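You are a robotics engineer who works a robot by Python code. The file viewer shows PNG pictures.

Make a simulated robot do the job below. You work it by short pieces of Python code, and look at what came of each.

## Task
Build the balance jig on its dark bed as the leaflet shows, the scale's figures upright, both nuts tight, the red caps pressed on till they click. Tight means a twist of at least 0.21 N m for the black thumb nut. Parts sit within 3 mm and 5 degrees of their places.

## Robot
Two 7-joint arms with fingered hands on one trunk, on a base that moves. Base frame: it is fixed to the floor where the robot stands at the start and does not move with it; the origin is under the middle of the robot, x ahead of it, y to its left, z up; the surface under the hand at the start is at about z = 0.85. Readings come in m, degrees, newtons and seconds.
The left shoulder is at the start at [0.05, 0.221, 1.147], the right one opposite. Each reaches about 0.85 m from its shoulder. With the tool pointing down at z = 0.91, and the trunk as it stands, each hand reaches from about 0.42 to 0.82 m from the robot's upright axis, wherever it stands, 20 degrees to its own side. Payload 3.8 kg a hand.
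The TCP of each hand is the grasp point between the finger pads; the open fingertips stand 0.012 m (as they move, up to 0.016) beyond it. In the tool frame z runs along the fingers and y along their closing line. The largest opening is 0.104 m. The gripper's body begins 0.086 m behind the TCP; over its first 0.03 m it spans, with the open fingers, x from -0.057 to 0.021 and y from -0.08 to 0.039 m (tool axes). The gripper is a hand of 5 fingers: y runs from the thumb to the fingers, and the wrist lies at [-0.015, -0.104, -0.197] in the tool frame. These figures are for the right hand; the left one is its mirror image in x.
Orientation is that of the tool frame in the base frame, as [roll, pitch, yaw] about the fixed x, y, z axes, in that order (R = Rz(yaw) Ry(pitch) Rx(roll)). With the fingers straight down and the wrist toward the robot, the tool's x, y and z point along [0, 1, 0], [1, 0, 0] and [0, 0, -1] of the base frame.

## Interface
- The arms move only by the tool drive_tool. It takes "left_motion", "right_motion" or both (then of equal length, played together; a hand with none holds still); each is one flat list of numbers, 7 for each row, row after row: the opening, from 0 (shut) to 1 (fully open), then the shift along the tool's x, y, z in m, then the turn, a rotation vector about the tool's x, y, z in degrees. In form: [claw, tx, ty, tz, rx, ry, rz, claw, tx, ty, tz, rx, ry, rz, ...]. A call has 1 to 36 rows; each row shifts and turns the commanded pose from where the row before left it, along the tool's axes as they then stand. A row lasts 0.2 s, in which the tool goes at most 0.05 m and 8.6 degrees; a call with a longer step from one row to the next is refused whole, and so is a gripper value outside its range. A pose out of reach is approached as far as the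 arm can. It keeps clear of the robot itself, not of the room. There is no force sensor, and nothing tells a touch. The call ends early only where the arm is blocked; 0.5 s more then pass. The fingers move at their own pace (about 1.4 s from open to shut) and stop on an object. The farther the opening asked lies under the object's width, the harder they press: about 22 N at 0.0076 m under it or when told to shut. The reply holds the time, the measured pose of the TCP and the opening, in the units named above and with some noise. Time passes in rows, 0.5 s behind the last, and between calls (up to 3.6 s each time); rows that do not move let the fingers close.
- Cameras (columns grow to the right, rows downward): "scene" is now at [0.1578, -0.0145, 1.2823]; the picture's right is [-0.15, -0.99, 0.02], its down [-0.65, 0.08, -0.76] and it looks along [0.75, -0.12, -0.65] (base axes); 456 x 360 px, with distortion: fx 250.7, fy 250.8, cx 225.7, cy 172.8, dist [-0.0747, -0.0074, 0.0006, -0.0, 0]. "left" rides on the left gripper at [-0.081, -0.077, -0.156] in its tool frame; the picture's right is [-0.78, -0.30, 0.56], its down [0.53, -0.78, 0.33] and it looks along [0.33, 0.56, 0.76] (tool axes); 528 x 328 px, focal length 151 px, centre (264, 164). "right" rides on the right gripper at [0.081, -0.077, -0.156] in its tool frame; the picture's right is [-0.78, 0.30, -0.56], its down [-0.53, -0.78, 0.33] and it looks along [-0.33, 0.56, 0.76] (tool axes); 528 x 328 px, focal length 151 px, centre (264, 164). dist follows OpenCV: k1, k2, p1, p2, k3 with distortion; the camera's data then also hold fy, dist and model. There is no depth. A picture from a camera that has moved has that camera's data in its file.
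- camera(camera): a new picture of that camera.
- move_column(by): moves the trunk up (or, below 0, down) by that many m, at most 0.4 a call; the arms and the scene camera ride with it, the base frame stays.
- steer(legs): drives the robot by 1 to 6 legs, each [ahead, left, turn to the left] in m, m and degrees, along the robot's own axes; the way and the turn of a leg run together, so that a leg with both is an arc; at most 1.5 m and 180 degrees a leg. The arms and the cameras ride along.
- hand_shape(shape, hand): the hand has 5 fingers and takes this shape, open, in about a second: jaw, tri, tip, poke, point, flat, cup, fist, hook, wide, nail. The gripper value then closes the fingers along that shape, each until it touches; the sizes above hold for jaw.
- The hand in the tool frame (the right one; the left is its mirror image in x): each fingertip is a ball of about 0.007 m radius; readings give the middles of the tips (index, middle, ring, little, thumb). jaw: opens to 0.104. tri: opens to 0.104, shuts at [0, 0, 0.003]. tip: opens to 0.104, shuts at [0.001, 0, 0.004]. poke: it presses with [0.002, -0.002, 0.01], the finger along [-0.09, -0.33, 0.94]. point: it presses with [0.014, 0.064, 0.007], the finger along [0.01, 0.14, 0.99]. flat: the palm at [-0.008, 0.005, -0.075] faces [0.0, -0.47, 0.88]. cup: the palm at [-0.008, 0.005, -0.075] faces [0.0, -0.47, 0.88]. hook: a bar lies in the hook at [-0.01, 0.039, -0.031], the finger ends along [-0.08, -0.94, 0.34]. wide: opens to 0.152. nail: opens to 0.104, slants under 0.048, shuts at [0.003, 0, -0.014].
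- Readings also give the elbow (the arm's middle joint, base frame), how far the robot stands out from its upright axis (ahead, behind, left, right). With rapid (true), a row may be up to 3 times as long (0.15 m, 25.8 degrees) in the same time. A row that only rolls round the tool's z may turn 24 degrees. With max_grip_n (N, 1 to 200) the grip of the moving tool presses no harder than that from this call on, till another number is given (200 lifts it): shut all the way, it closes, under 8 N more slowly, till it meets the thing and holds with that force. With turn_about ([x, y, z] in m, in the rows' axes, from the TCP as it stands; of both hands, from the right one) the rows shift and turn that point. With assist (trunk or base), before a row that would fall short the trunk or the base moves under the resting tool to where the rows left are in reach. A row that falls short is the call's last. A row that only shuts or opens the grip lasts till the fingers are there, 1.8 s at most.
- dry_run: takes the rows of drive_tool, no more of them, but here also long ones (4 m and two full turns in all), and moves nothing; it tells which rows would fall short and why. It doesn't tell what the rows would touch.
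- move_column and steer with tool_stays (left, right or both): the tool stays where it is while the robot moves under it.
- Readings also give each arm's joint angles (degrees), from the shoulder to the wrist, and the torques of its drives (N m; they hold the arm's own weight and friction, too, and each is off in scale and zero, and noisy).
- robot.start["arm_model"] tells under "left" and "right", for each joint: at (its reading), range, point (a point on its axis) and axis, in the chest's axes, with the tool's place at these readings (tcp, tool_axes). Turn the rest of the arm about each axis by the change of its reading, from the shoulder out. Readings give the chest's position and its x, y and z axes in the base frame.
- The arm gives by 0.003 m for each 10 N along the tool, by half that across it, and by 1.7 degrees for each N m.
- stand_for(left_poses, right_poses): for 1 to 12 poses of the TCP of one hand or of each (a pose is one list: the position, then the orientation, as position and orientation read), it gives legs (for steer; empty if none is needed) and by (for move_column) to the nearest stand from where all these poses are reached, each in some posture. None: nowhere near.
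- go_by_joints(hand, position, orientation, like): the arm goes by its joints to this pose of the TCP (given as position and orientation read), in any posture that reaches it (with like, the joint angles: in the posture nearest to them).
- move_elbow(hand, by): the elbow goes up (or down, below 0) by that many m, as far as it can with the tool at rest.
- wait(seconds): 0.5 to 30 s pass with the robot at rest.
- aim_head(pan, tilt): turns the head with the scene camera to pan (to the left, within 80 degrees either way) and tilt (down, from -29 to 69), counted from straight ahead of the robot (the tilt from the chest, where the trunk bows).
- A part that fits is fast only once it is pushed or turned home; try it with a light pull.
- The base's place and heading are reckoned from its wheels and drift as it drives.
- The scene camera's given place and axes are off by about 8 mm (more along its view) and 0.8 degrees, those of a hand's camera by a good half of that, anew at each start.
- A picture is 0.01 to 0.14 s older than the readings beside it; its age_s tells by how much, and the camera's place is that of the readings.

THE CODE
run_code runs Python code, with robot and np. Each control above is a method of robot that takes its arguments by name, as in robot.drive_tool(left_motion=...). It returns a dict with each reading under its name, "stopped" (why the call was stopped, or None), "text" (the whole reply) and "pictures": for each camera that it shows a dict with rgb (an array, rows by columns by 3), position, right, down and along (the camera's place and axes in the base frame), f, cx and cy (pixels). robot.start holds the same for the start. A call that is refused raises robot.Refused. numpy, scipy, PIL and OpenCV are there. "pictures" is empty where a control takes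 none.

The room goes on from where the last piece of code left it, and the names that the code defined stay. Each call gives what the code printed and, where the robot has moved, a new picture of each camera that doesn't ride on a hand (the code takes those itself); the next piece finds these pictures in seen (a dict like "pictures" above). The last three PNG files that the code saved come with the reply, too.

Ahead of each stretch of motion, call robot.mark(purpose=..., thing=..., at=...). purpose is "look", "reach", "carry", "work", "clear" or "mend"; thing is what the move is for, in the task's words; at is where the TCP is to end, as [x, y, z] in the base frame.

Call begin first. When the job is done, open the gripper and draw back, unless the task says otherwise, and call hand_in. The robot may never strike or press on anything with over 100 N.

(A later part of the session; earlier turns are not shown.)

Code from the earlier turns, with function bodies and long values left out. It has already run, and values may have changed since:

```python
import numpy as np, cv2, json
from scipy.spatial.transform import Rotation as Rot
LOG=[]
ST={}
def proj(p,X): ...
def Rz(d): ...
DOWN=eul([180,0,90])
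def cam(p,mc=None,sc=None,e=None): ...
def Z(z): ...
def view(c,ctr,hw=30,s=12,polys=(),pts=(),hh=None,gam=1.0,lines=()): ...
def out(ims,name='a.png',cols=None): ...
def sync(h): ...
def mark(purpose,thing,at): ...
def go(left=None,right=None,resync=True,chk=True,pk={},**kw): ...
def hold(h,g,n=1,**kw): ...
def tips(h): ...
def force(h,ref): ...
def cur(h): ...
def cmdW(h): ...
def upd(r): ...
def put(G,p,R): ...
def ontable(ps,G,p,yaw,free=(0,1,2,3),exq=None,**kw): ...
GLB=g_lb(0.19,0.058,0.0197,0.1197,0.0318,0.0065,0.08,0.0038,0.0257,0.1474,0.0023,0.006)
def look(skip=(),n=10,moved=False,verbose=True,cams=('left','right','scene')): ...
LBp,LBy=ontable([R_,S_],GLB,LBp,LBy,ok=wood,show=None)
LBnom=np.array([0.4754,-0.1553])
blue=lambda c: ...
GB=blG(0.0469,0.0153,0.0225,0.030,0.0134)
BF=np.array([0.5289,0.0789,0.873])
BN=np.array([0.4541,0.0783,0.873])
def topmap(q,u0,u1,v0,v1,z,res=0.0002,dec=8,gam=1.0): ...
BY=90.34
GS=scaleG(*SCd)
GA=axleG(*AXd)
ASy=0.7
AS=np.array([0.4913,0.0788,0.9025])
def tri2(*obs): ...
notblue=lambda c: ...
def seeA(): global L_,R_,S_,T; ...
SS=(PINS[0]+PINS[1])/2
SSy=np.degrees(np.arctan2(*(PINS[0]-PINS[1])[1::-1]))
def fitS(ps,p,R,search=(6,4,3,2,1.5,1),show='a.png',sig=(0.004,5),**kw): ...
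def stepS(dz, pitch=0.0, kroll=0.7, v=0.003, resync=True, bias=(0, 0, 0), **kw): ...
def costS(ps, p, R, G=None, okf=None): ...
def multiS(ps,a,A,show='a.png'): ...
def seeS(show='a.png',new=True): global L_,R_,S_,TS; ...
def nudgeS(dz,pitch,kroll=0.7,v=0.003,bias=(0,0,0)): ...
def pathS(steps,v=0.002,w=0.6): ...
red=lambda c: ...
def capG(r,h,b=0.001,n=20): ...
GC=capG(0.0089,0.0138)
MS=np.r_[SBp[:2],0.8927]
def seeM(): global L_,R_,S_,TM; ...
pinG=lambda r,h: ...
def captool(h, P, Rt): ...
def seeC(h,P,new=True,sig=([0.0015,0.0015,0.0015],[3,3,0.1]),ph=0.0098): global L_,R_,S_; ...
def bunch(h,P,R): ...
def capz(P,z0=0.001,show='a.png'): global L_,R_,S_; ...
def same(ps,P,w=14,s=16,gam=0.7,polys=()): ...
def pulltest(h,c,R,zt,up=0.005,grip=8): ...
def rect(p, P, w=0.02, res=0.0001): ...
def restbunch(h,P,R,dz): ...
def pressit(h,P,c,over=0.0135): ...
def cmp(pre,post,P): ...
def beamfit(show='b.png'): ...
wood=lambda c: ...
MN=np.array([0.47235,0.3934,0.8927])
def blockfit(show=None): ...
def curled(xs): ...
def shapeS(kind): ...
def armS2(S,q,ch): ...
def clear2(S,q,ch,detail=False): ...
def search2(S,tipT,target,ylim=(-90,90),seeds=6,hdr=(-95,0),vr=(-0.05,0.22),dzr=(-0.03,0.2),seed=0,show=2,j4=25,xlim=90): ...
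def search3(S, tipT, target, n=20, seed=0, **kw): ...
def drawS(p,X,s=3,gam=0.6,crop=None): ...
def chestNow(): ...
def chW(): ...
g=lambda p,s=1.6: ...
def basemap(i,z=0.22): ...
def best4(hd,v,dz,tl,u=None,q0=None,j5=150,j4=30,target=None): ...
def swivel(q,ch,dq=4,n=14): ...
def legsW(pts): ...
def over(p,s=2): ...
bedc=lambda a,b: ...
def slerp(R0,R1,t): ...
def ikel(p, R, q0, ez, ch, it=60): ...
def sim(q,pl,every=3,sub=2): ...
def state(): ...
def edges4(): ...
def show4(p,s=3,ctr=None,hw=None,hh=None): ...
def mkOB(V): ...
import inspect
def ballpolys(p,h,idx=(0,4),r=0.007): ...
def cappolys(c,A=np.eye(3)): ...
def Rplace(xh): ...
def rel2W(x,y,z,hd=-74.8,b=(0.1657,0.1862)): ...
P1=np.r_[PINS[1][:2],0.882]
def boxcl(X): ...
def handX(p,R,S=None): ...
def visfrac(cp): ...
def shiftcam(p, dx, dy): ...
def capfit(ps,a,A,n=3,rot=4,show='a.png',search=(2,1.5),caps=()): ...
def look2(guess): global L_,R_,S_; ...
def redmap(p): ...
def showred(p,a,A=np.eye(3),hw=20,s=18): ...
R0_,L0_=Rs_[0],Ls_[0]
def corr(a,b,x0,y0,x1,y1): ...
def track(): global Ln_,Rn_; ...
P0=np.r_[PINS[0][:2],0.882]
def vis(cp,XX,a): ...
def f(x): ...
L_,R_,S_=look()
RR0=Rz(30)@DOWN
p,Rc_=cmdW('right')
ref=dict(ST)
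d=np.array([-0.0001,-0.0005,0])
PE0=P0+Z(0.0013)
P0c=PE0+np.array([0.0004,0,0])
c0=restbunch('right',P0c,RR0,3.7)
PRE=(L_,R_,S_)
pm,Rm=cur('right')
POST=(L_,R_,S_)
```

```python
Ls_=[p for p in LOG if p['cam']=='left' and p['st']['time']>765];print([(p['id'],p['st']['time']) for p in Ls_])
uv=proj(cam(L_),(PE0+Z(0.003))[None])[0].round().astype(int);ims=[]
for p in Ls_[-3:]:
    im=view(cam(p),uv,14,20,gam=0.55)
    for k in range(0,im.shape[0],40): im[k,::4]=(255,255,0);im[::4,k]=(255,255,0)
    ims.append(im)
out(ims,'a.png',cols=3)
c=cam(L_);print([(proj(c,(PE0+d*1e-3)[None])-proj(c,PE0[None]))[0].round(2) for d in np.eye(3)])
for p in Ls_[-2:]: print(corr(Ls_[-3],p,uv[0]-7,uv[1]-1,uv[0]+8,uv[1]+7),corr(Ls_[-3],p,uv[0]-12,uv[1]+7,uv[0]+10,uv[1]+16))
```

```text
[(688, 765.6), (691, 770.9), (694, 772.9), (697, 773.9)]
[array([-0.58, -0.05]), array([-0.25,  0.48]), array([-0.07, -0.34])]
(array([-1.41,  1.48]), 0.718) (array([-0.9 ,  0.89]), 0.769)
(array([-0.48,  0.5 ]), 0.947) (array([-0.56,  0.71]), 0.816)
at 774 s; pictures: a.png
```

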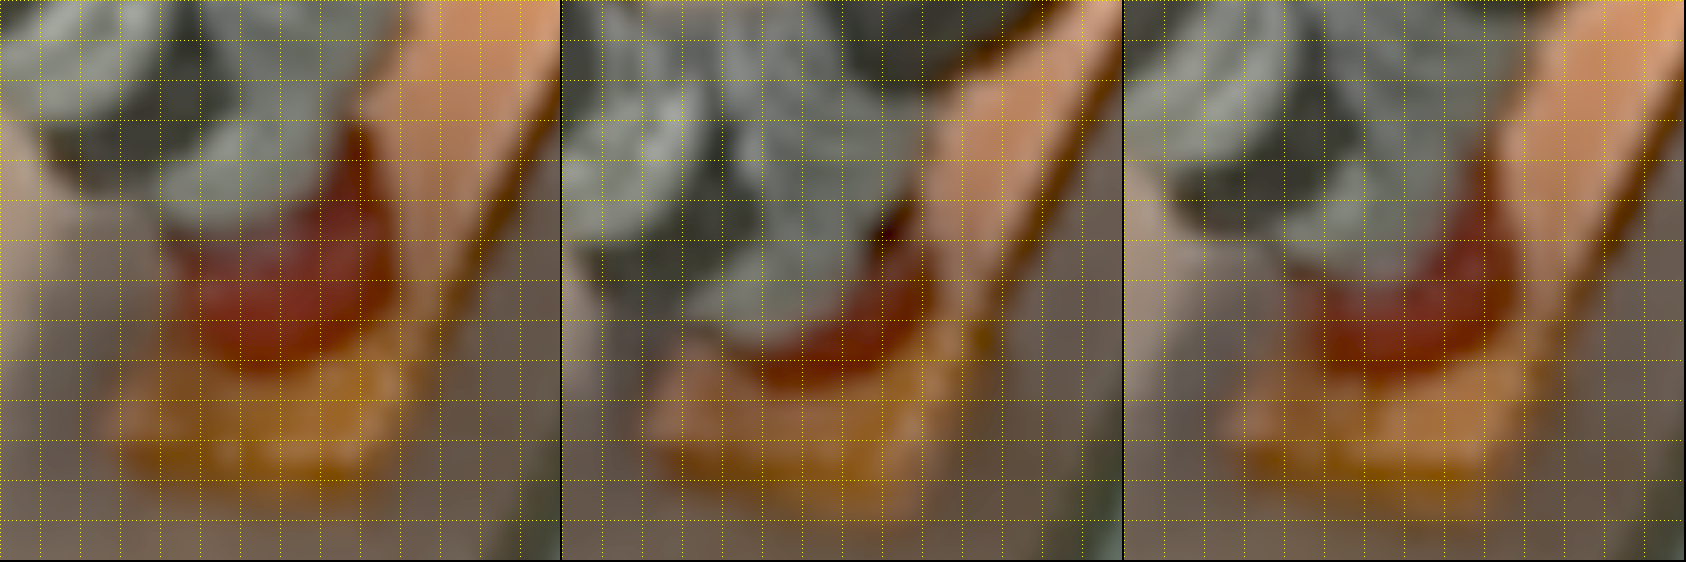

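```python
c0=PE0+np.array([0.0005,0,0.0005])
t=tips('right');m=(t[0]+t[1]+2*t[4])/4;pm,Rm=cur('right');d=np.r_[(c0-(pm+Rm@m))[:2],0];print('centre',(d*1e3).round(1))
p,R=cmdW('right');zc=PE0[2]+0.0248;ref=dict(ST);q=p+0.3*d
go(right=[(np.r_[q[:2],zc+0.002],R),(np.r_[q[:2],zc-0.0185],R)],resync=False,chk=False,pk=dict(v=0.004,blend=0.001))
print('F',force('right',ref)[0].round(1));print(tips('right')[[0,1,4]]);capz(PE0,show=None);MID=(L_,R_,S_)
go(right=[(np.r_[q[:2],PE0[2]+0.031],R)],resync=False,chk=False,pk=dict(v=0.008))
c0b=capz(PE0);POST=(L_,R_,S_);cmp(PRE,POST,PE0)
```

```text
centre [0.6 0.2 0. ]
right W [0.4133 0.2803 0.9076] yaw/tilt [ 0.1 -1.3 30.2] w 0.0 | err mm [-0.2  0.5 18. ] deg [ 0.4 -1.2  0.1] q [  87   35  -87  118 -131   69 -122]
F [ -0.5   3.  -30.5]
[[ 0.0063  0.003   0.0044]
 [-0.0097  0.0003  0.0029]
 [-0.0017 -0.0011  0.0005]]
pos [0.4162 0.2773 0.8821] yaw 0.0 moved mm [ 1.4  0.3 -2.2] 0.0 +- [0.6 0.4 1.1] px [[0.01, 0.01], [0.01, -0.0], [0.0, -0.01]]
cap-seat [ 1.4  0.3 -1.2]
right W [0.413  0.2791 0.915 ] yaw/tilt [-0.2  0.  30.1] w 0.0 | err mm [-0.5 -0.8  0.7] deg [-0.2 -0.1  0. ] q [  88   35  -86  118 -128   71 -123]
pos [0.4157 0.2772 0.8833] yaw 0.0 moved mm [ 0.9  0.2 -1. ] 0.0 +- [0.6 0.4 1. ] px [[0.02, 0.01], [0.02, -0.01], [-0.0, 0.01]]
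cap-seat [ 0.9  0.2 -0. ]
at 777 s; pictures: scene, a.png, b.png
```

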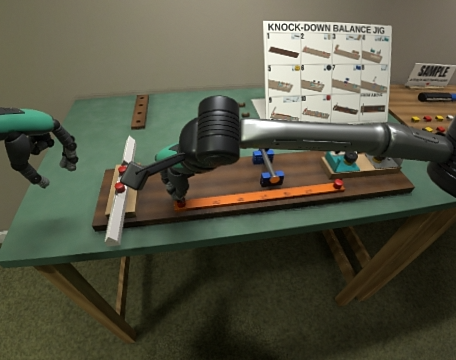

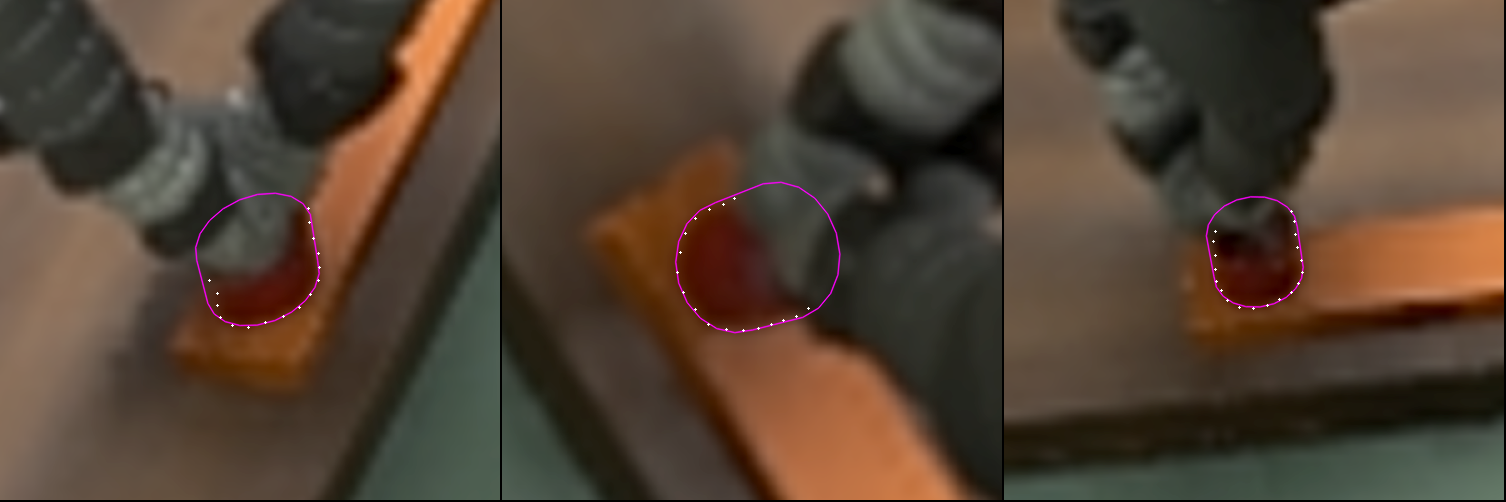

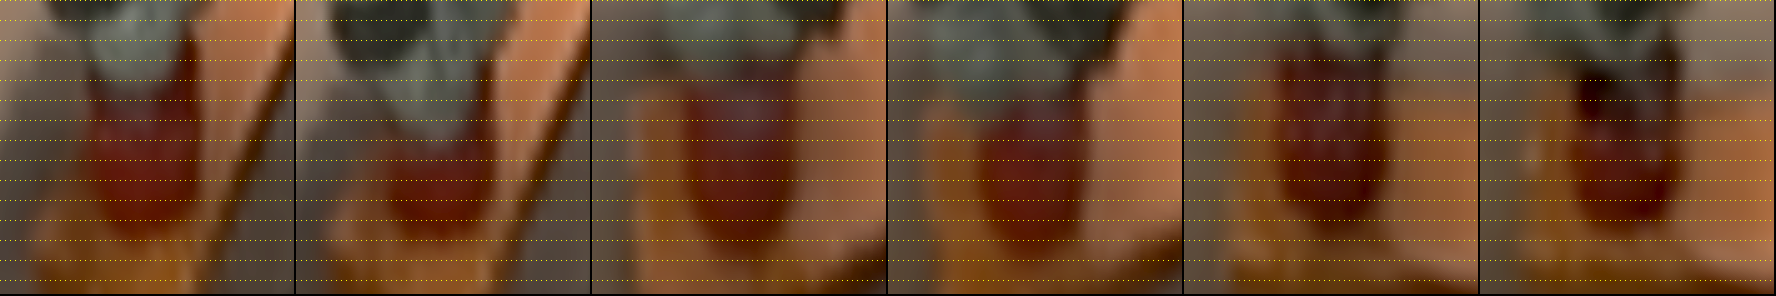

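```python
mark('work','light pull on the red cap on the scale\'s left pin',PE0+Z(0.015))
h='right';c=PE0+np.array([0.0005,0,0]);R=RR0;zt=PE0[2]+0.0108
pg=np.r_[c[:2],zt]-R@np.array([-0.001,0.0008,0]);p,_=cur(h)
sync(h);hold(h,0.24,2)
go(**{h:[(np.r_[pg[:2],p[2]-0.002],R,0.24),(pg,R,0.24)]},pk=dict(v=0.008,blend=0.002))
hold(h,0.07,2,max_grip_n=4);ref=dict(ST);print(tips(h)[[0,1,4]]);ca=capz(PE0,z0=0,show=None);z0=cur(h)[0][2];G0=(L_,R_,S_)
p,R_c=cmdW(h);go(**{h:[(p+Z(0.0045),R_c)]},resync=False,chk=False,pk=dict(v=0.002))
print('F',force(h,ref)[0].round(1),'hand rose',round((cur(h)[0][2]-z0)*1e3,1));print(tips(h)[[0,1,4]])
cb=capz(PE0,z0=0.002);G1=(L_,R_,S_);ims=[]
for j in(0,1):
    uv=proj(cam(G0[j]),(PE0+Z(0.007))[None])[0].round().astype(int)
    for G in(G0,G1):
        im=view(cam(G[j]),uv,18,12,gam=0.55)
        for k in range(0,im.shape[0],48): im[k,::4]=(255,255,0);im[::4,k]=(255,255,0)
        ims.append(im)
out(ims,'b.png',cols=4)
```

```text
right W [0.4131 0.2791 0.9145] yaw/tilt [-0.2  0.1 30.1] w 0.0229 | err mm [ 0.2  0.1 -0.3] deg [0. 0. 0.] q [  88   35  -86  118 -128   71 -123]
right W [0.4141 0.2776 0.894 ] yaw/tilt [ 0.1 -0.  30.1] w 0.0229 | err mm [ 0.   0.2 -0.1] deg [0.1 0.  0.1] q [  86   36  -87  118 -131   68 -122]
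right W [0.4142 0.2781 0.894 ] yaw/tilt [ 0.1 -0.  30.1] w 0.0117 | err mm [ 0.1  0.6 -0.1] deg [0.1 0.  0.1] q [  86   36  -87  118 -131   68 -122]
[[ 0.0097  0.0116  0.0039]
 [-0.0088  0.0143  0.0043]
 [ 0.     -0.0124  0.0029]]
pos [0.4159 0.277  0.8826] yaw 0.0 moved mm [ 1.1 -0.  -0.7] 0.0 +- [0.6 0.4 0.9] px [[0.02, 0.03], [0.02, -0.01], [0.01, -0.01]]
cap-seat [ 1.1 -0.  -0.7]
right W [0.4151 0.277  0.897 ] yaw/tilt [ 0.2 -0.1 30.1] w 0.0105 | err mm [ 1.4  0.  -1.8] deg [ 0.1 -0.1  0.2] q [  86   36  -87  118 -131   69 -122]
F [0.9 0.  5. ] hand rose 2.9
[[ 0.0086  0.0108  0.0043]
 [-0.0088  0.0143  0.0043]
 [ 0.     -0.0124  0.0029]]
pos [0.4161 0.2768 0.8825] yaw 0.0 moved mm [ 1.3 -0.2 -2.8] 0.0 +- [0.6 0.6 1.1] px [[0.02, 0.03], [0.02, 0.01], [-0.01, -0.01]]
cap-seat [ 1.3 -0.2 -0.8]
at 782 s; pictures: scene, a.png, b.png
```

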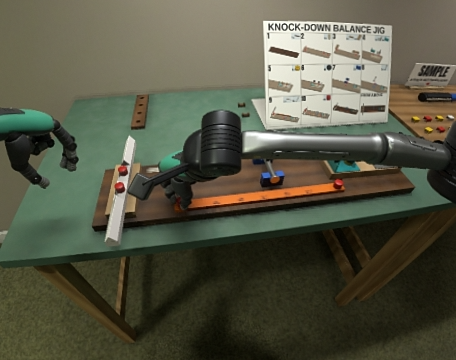

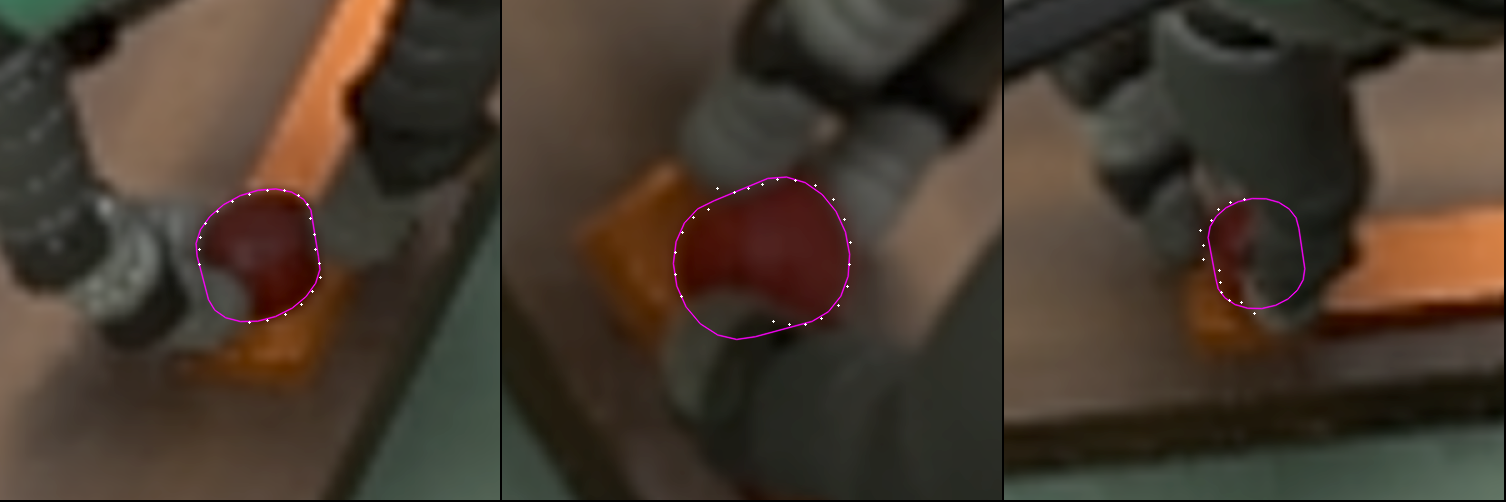

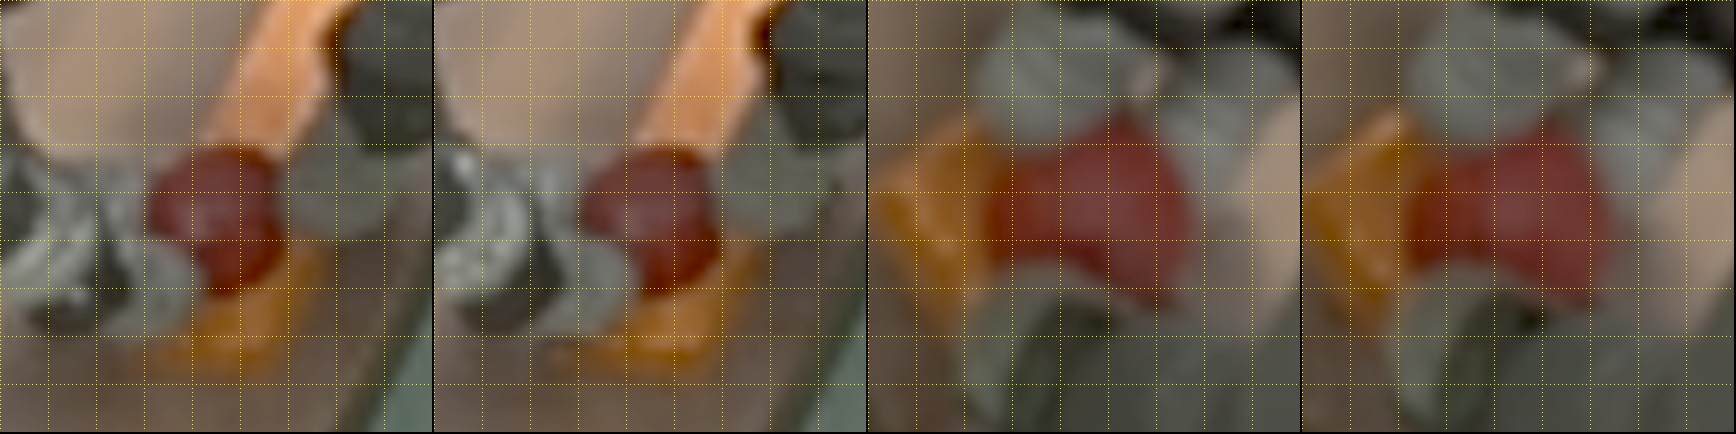

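```python
pRr=np.array([0.36,-0.02,1.03]);pLr=np.array([0.36,0.50,1.03])
mark('clear','the finished balance jig',pRr)
hold('right',0.26,2);sync('right');p,Rcur=cur('right');pl0,Rl0=cur('left')
go(right=[(p+Z(0.035),Rcur,0.3),(np.array([0.40,0.22,0.99]),slerp(Rcur,DOWN,0.3),0.6),(pRr,DOWN,1.0)],left=[(pLr,Rz(-20)@DOWN,1.0)],pk=dict(v=0.035,blend=0.02),max_grip_n=200)
L_,R_,S_=look(verbose=True)
out([over(S_,3)],'a.png');out([over(R_,2),over(L_,2)],'b.png',cols=1)
```

```text
right W [0.4138 0.2768 0.8971] yaw/tilt [ 0.2  0.1 30. ] w 0.0274 | err mm [ 1.2 -0.5 -1.1] deg [ 0.1 -0.1  0.1] q [  86   36  -87  118 -131   69 -122]
left W [0.3613 0.4986 1.0296] yaw/tilt [ -0.2  -0.2 -20.2] w 0.0958 | err mm [ 1.3 -1.4 -0.4] deg [-0.2 -0.2 -0.2] q [ 89  89 -64 136  85 -69  30]
right W [ 0.3579 -0.021   1.0328] yaw/tilt [-0.  -0.1 -0. ] w 0.0951 | err mm [-2.1 -1.   2.8] deg [-0.  -0.1 -0. ] q [  94   93  -67  140 -103   77 -131]
stand 211 base [-0.0485  0.2599]
  left pts 0 edges 437 med 0.14 tcp off [0.1 0.3 0. ]
  right pts 0 edges 243 med 0.08 tcp off [-0.7  0.4 -0.6]
  scene pts 0 edges 692 med 0.14
at 807 s; pictures: scene, a.png, b.png
```

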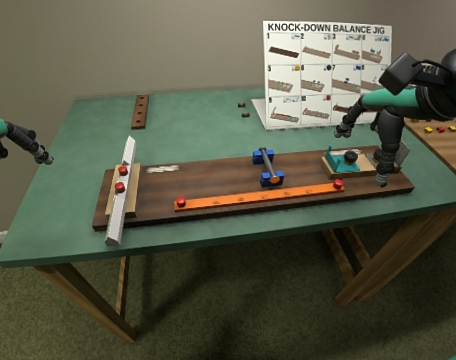

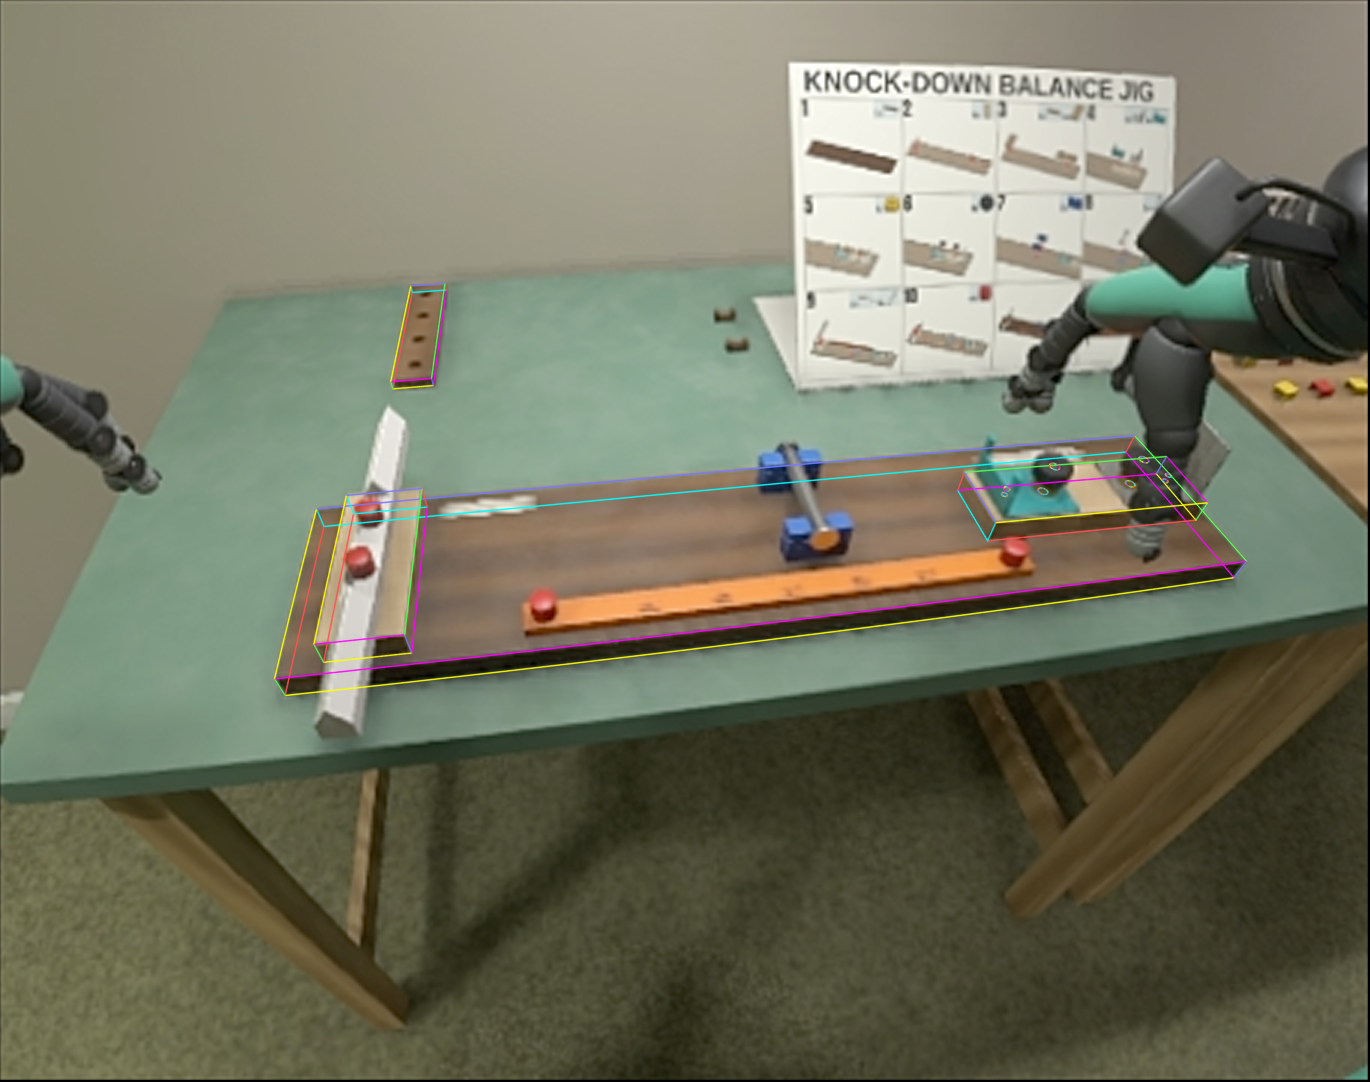

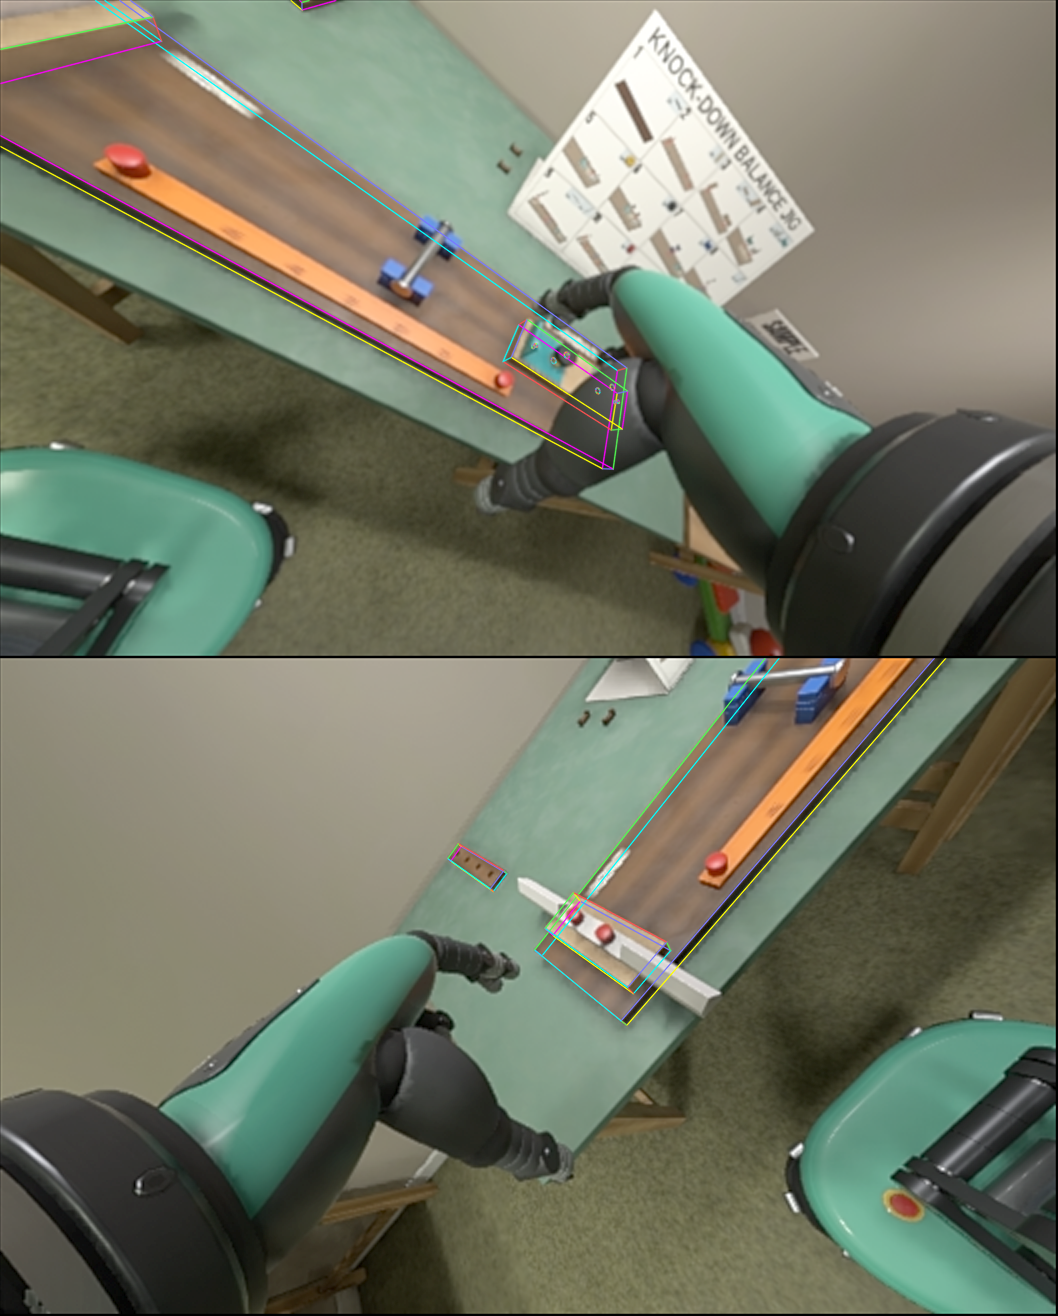

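```python
OLD=(L_,R_,S_);L_,R_,S_=look(verbose=True,n=16)
ims=[]
for a_,b_ in zip(OLD,(L_,R_,S_)):
    d=np.abs(cv2.GaussianBlur(a_['rgb'].astype(np.float32)-b_['rgb'].astype(np.float32),(0,0),1)).max(2);print(a_['cam'],d.max().round(1),(d>12).sum())
    ims.append(np.repeat(np.clip(d*8,0,255)[...,None],3,2).astype(np.uint8))
out(ims,'a.png',cols=3)
S0=[p for p in LOG if p['cam']=='scene' and p['stand']==201][-1]
out([cv2.resize(S0['rgb'],None,fx=2,fy=2,interpolation=cv2.INTER_CUBIC),cv2.resize(S_['rgb'],None,fx=2,fy=2,interpolation=cv2.INTER_CUBIC)],'b.png')
```

```text
stand 212 base [-0.0485  0.2601]
  left pts 0 edges 438 med 0.14 tcp off [0.1 0.3 0. ]
  right pts 0 edges 243 med 0.08 tcp off [-0.7  0.3 -0.6]
  scene pts 0 edges 692 med 0.14
left 3.1 0
right 12.5 370
scene 2.3 0
at 839 s; pictures: a.png, b.png
```

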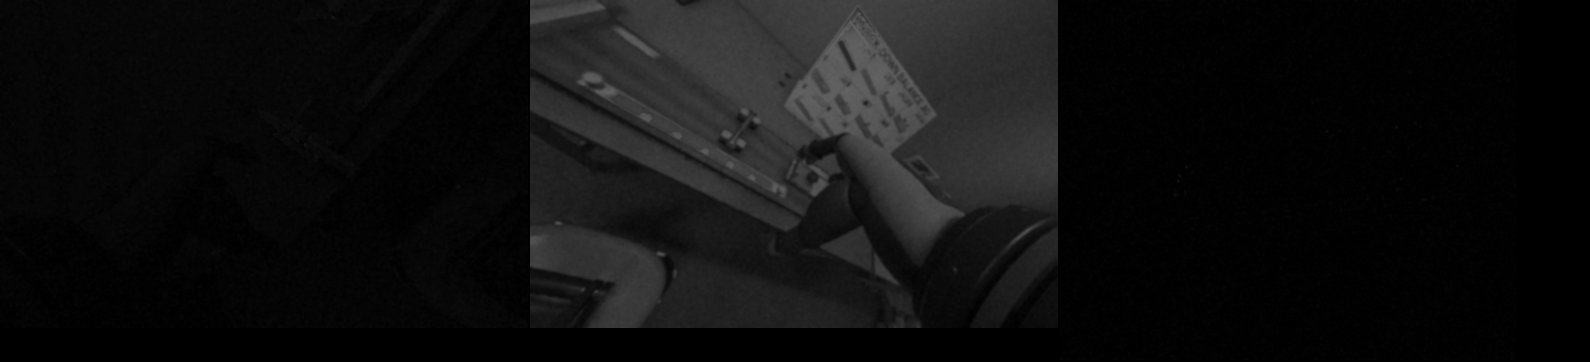

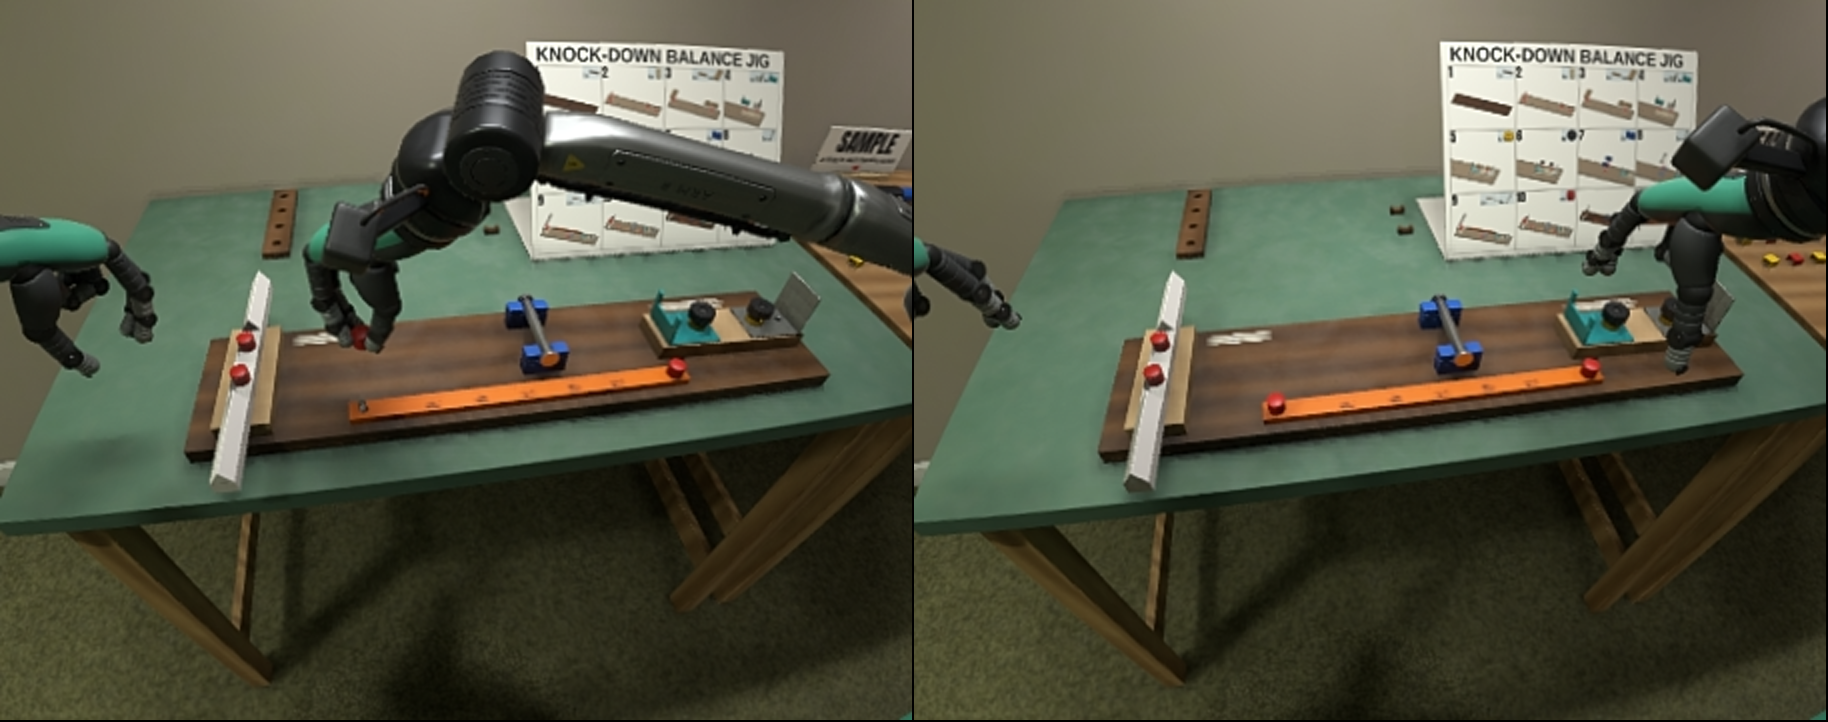

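```python
old=dict(ST);r=upd(robot.wait(seconds=0.5));print(r['time'],r['stopped'])
for h in('left','right'):
    print(h,np.round(np.array(ST[h+'_joint angles'])-old[h+'_joint angles'],1),ST[h+'_width'],np.round((np.array(ST[h+'_position'])-old[h+'_position'])*1e3,1),np.round(ST[h+'_joint torques'],1))
    print(np.round((np.array(ST[h+'_fingertips'])-old[h+'_fingertips'])*1e3,1).tolist())
for i in range(3):
    r=robot.camera(camera='scene');print({k:v for k,v in r.items() if k not in('pictures',)},r['pictures']['scene']['age_s'])
```

```text
841.9 None
left [ 0.   0.   0.   0.   0.  -0.1  0. ] 0.096 [ 0.  -0.2 -0.2] [ 8.1  1.5  6.4 -2.2 -0.3  0.8 -0.3]
[[-0.7, 1.5, -1.3], [0.0, 0.0, 0.0], [0.0, 0.0, 0.0], [0.0, 0.0, 0.0], [0.0, 0.0, 0.0]]
right [ 0.  -0.1 -0.1  0.  -0.1  0.1  0. ] 0.0958 [ 0.5  0.  -0.3] [ 8.   0.7  4.9 -1.3 -0.3 -0.4  0. ]
[[0.2, 2.0, -0.3], [0.0, 0.0, 0.0], [0.0, 0.0, 0.0], [0.0, 0.0, 0.0], [1.0, 0.2, -0.7]]
{'stopped': None, 'text': 'taken', 'taken': ''} 0.042
{'stopped': None, 'text': 'taken', 'taken': ''} 0.041
{'stopped': None, 'text': 'taken', 'taken': ''} 0.037
at 844 s; pictures: scene
```

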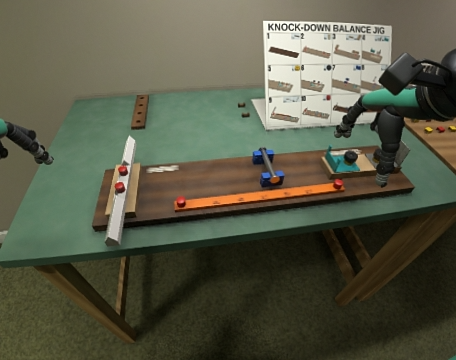

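```python
xb=beamfit(show=None);xs=blockfit()
print('nominal beam',MS,'block',MN)
ps=[L_,R_,S_]
print('scale');pS,RS=multiS(ps,SS,Rz(SSy),show=None);print(((pS-SS)*1e3).round(1),np.degrees(Rot.from_matrix(RS@Rz(SSy).T).as_rotvec()).round(2))
for nm,B0 in(('near blue',BN),('far blue',BF)): print(nm);ontable(ps,GB,B0+Z(0.0008),BY,ok=blue,free=(0,1,2,3),show=None)
for nm,Pc in(('left scale cap',P0),('right scale cap',P1)):
    print(nm);ontable(ps,GC,Pc+Z(0.001),0,ok=red,search=(2,1.5,1),free=(0,1,2),sharp=0.5,hw=25,s=10,show=None)
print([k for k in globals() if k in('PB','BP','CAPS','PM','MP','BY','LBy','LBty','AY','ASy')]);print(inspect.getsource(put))
im=[]
for q in(S_,R_,L_):
    t=topmap(q,0.33,0.62,-0.28,0.47,0.885,res=0.0005,dec=0,gam=0.8);im.append(t)
out(im[:2],'a.png',cols=1)
```

```text
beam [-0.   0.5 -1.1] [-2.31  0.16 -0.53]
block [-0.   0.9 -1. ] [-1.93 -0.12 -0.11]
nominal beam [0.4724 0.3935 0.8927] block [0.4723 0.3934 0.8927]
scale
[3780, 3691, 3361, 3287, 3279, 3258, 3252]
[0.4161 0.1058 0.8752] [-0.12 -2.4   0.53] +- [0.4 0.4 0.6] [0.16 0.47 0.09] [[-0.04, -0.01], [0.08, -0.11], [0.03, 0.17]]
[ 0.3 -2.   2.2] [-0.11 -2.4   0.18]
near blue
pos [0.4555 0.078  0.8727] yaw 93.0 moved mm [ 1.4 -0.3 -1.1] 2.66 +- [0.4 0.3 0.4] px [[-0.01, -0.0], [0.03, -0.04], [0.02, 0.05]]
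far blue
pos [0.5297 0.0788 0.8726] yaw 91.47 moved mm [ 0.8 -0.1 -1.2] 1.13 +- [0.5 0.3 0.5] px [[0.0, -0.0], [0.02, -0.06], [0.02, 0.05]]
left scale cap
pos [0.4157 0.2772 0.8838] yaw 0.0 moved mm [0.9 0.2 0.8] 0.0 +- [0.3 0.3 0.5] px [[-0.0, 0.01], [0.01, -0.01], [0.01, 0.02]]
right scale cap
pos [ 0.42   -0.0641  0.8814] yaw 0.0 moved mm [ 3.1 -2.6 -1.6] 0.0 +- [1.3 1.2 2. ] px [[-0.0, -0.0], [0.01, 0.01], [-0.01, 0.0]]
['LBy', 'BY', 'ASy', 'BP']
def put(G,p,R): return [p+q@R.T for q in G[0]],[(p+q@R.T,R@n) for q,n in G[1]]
at 844 s; pictures: a.png
```

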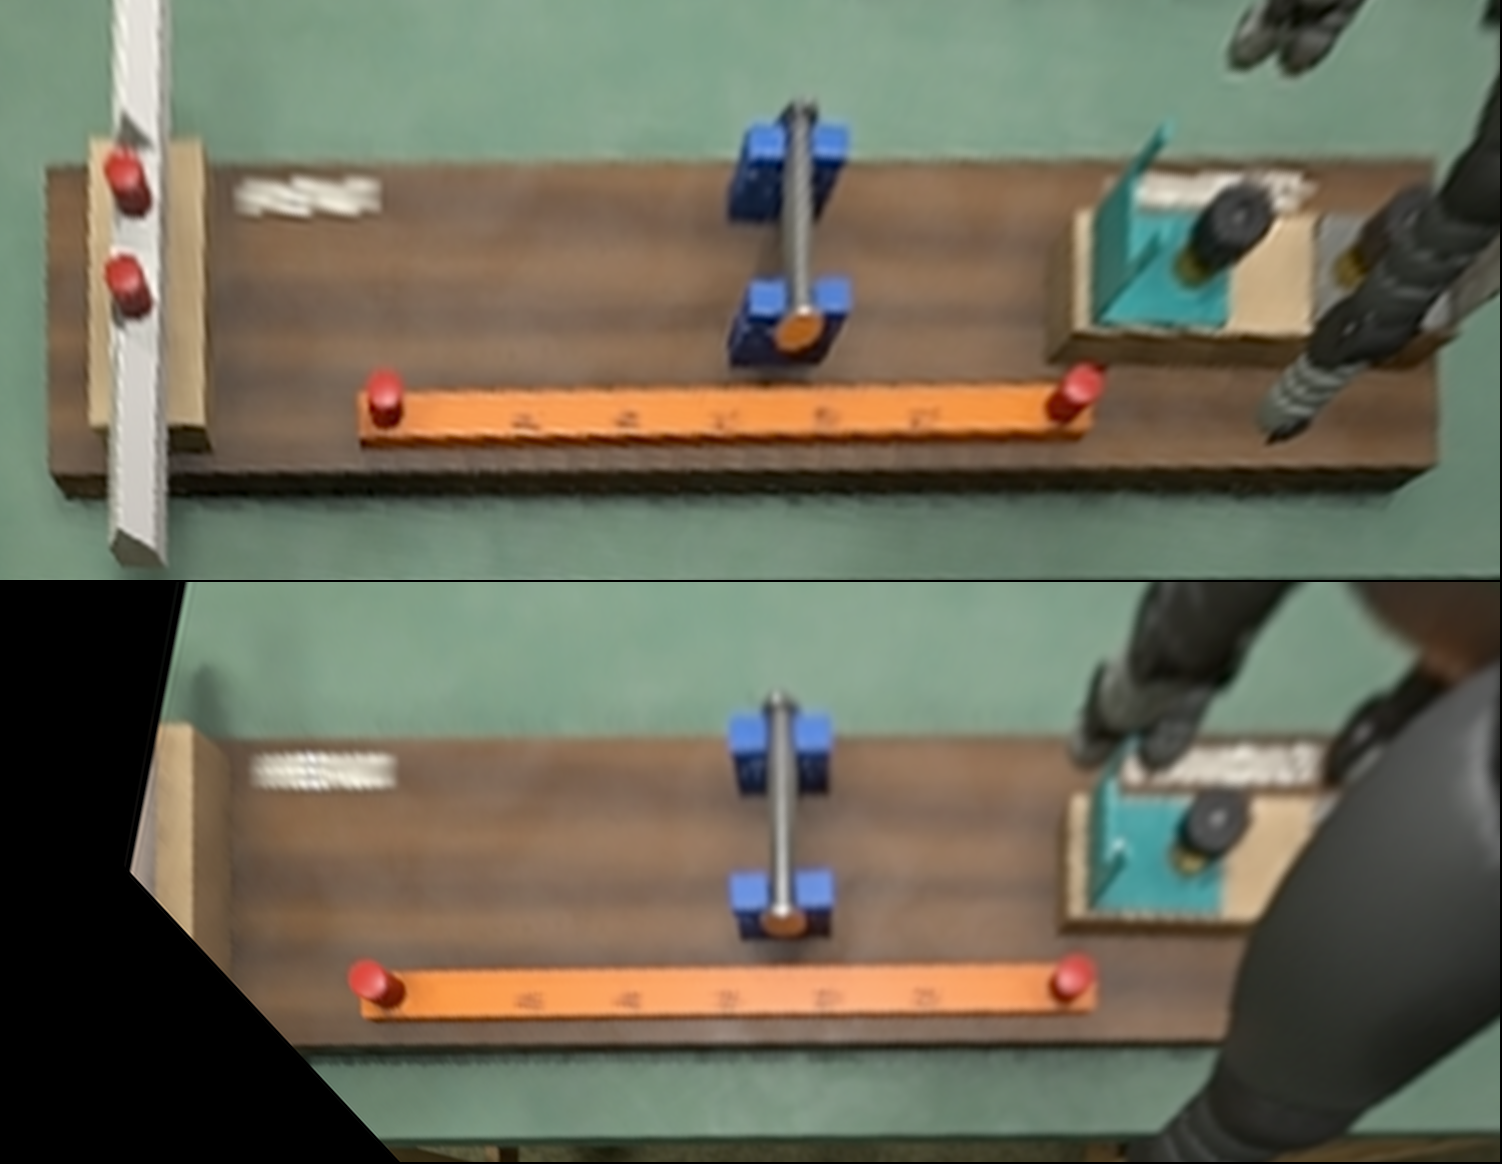

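```python
p198=[p for p in LOG if p['stand']==198][-3:];p201=[p for p in LOG if p['stand']==201][-3:]
org=lambda c:(c[:,0]>c[:,1]*1.25)&(c[:,1]>c[:,2]*1.25)&(c[:,0]>110)
print('right cap, z held');ontable([R_,S_],GC,P1+Z(0.0013),0,ok=red,search=(2,1.5,1),free=(0,1),sharp=0.5,hw=14,s=14,show=None)
print('right cap, near pictures + now');ontable(p198[1:]+[R_,S_],GC,P1+Z(0.0013),0,ok=red,search=(2,1.5,1),free=(0,1,2),sharp=0.5,hw=22,s=8,show=None,exq=[])
print('axle');
try: ontable([L_,R_,S_],GA,AS,ASy,free=(0,1,2,3),search=(2,1.5,1),show=None)
except Exception as e: print(e)
print('long block');ontable(p198[1:]+[p201[2]],GLB,np.r_[LBnom,0.8937],LBy,free=(0,1,2,3),search=(2,1.5,1),ok=wood,show=None,exq=[])
print(LBy,BY,ASy,SSy)
ims=[]
for q,P_c,hw,s in((L_,P0,16,12),(R_,P0,24,8),(R_,P1,16,12),(S_,P0,16,12),(S_,P1,16,12),(p198[1],P1,24,8)):
    c=cam(q);uv=proj(c,(P_c+Z(0.002))[None])[0];ims.append(view(c,uv,hw,s,gam=0.7,polys=[max(put(GS,SS,Rz(SSy))[0],key=lambda x:np.ptp(x[:,1]))]+cappolys(P_c+Z(0.0013))))
out(ims,'a.png',cols=3)
```

```text
right cap, z held
pos [ 0.419  -0.0632  0.8833] yaw 0.0 moved mm [ 2.1 -1.7  0. ] 0.0 +- [0.5 0.5] px [[0.03, -0.0], [-0.03, 0.03]]
right cap, near pictures + now
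pos [ 0.4183 -0.0627  0.8837] yaw 0.0 moved mm [ 1.4 -1.2  0.4] 0.0 +- [0.3 0.2 0.5] px [[0.01, -0.01], [-0.0, 0.05], [0.07, -0.03], [-0.03, 0.01]]
axle
pos [0.4928 0.0775 0.8976] yaw 0.34 moved mm [ 1.5 -1.3 -4.9] -0.36 +- [0.4 0.3 0.4] px [[0.07, 0.06], [-0.01, -0.04], [0.04, -0.06]]
long block
pos [ 0.474  -0.1549  0.8948] yaw 88.82 moved mm [-1.4  0.4  1.1] -0.79 +- [0.3 0.2 0.4] px [[-0.02, -0.1], [0.07, -0.03], [-0.01, 0.13]]
89.60465010297334 90.34 0.7 90.35316809622421
at 844 s; pictures: a.png
```

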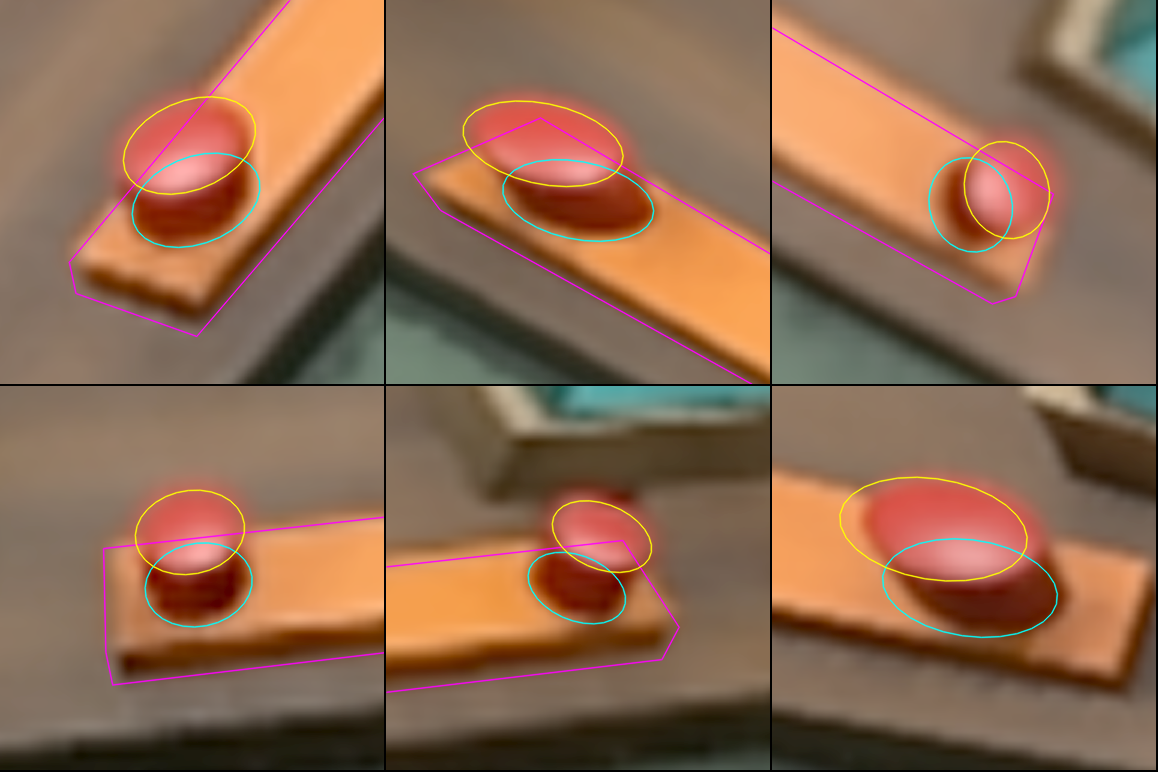

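```python
print([np.round([q.min(0),q.max(0)],4).tolist() for q in GA[0]]);print([np.round([q.min(0),q.max(0)],4).tolist() for q in GB[0]]);print([np.round([q.min(0),q.max(0)],4).tolist() for q in GS[0]])
by={}
for p in LOG:
    if 'e' in p and 'st' in p: by.setdefault(p['stand'],[]).append(p)
ks=[k for k in sorted(by) if len(by[k])>=3];print([(k,by[k][-1]['st']['time']) for k in ks if k>=105 and k%4==0])
ims=[]
for q in (R_,L_,S_,L0_):
    c=cam(q);uv=proj(c,np.array([[0.47,0.078,0.897]]))[0];hw=int(np.clip(0.045*c['f']/((np.array([0.47,0.078,0.897])-c['position'])@c['along']),20,90))
    ims.append(view(c,uv,hw,max(2,220//hw),gam=0.7,polys=put(GA,np.array([0.4925,0.078,0.8976]),Rz(0.4))[0]))
out(ims,'a.png',cols=4)
```

```text
[[[-0.0473, -0.006, -0.006], [0.0473, 0.006, 0.006]], [[-0.0512, -0.0099, -0.0099], [-0.0473, 0.0099, 0.0099]], [[0.0473, -0.0099, -0.0099], [0.0512, 0.0099, 0.0099]]]
[[[-0.0234, -0.0076, 0.0], [0.0234, 0.0076, 0.0225]], [[-0.0234, -0.0076, 0.0224], [-0.0067, 0.0076, 0.03]], [[0.0067, -0.0076, 0.0224], [0.0234, 0.0076, 0.03]]]
[[[-0.185, -0.011, 0.0], [0.185, 0.011, 0.009]]]
[(108, 533.4), (112, 545.4), (116, 552.2), (120, 556.4), (124, 567.0), (128, 575.6), (132, 580.3), (136, 592.5), (140, 602.8), (144, 609.4), (148, 618.6), (152, 623.2), (156, 633.6), (160, 648.2), (164, 658.7), (168, 673.1), (172, 684.7), (176, 705.6), (180, 712.8), (184, 719.6), (188, 734.7), (192, 744.1), (196, 752.9), (200, 763.2), (204, 770.9), (208, 777.0), (212, 786.8)]
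at 844 s; pictures: a.png
```

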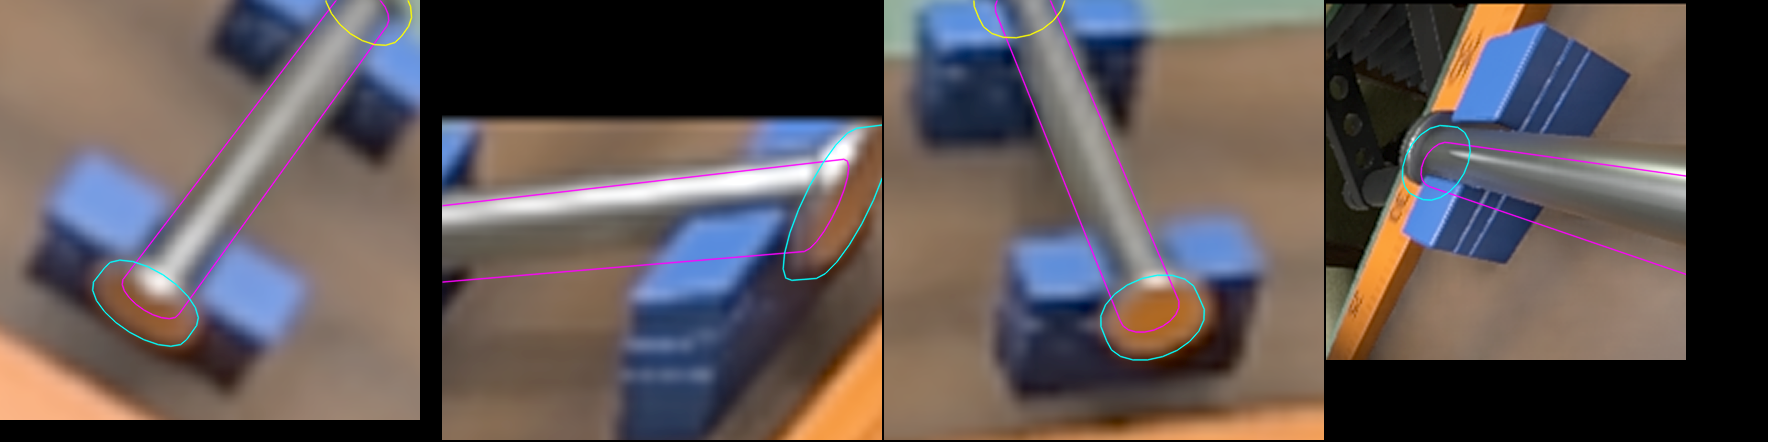

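```python
for k in (120,136,160,201):
    ps_=by[k][-3:];print(k,[p['cam'] for p in ps_],end=' ')
    try: ontable(ps_,GA,AS,ASy,free=(0,1,2,3),search=(2,1.5,1),show=None)
    except Exception as e: print(e)
q=[p for p in LOG if p['id']==625][0];qL=[p for p in LOG if p['cam']=='left' and p['stand']==198][-1]
a1=topmap(p201[2],0.42,0.56,-0.28,-0.04,0.895,res=0.0003,dec=0,gam=0.75)
a2=topmap(qL,0.39,0.445,-0.09,0.15,0.882,res=0.0003,dec=0,gam=0.8)
out([a1,a2],'a.png',cols=1)
c=cam(S_);out([view(c,(326,78),68,7,hh=60,gam=1.0)],'b.png')
```

```text
120 ['left', 'right', 'scene'] pos [0.4904 0.0792 0.9013] yaw 0.6 moved mm [-0.9  0.4 -1.2] -0.1 +- [0.3 0.3 0.8] px [[0.02, -0.01], [0.0, 0.0], [-0.0, -0.03]]
136 ['left', 'right', 'scene'] pos [0.4947 0.0731 0.892 ] yaw 1.07 moved mm [  3.4  -5.7 -10.5] 0.37 +- [1.3 1.5 2.6] px [[-0.0, -0.0], [-0.0, 0.0], [-0.0, 0.0]]
160 ['left', 'right', 'scene'] pos [0.4917 0.0772 0.9004] yaw 1.03 moved mm [ 0.4 -1.6 -2.1] 0.33 +- [0.4 0.5 0.5] px [[-0.0, -0.01], [-0.0, -0.0], [-0.0, 0.0]]
201 ['left', 'right', 'scene'] pos [0.4932 0.0777 0.8977] yaw 0.49 moved mm [ 1.9 -1.1 -4.8] -0.21 +- [0.6 0.6 0.6] px [[-0.01, -0.07], [-0.08, -0.07], [0.09, -0.04]]
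at 844 s; pictures: a.png, b.png
```

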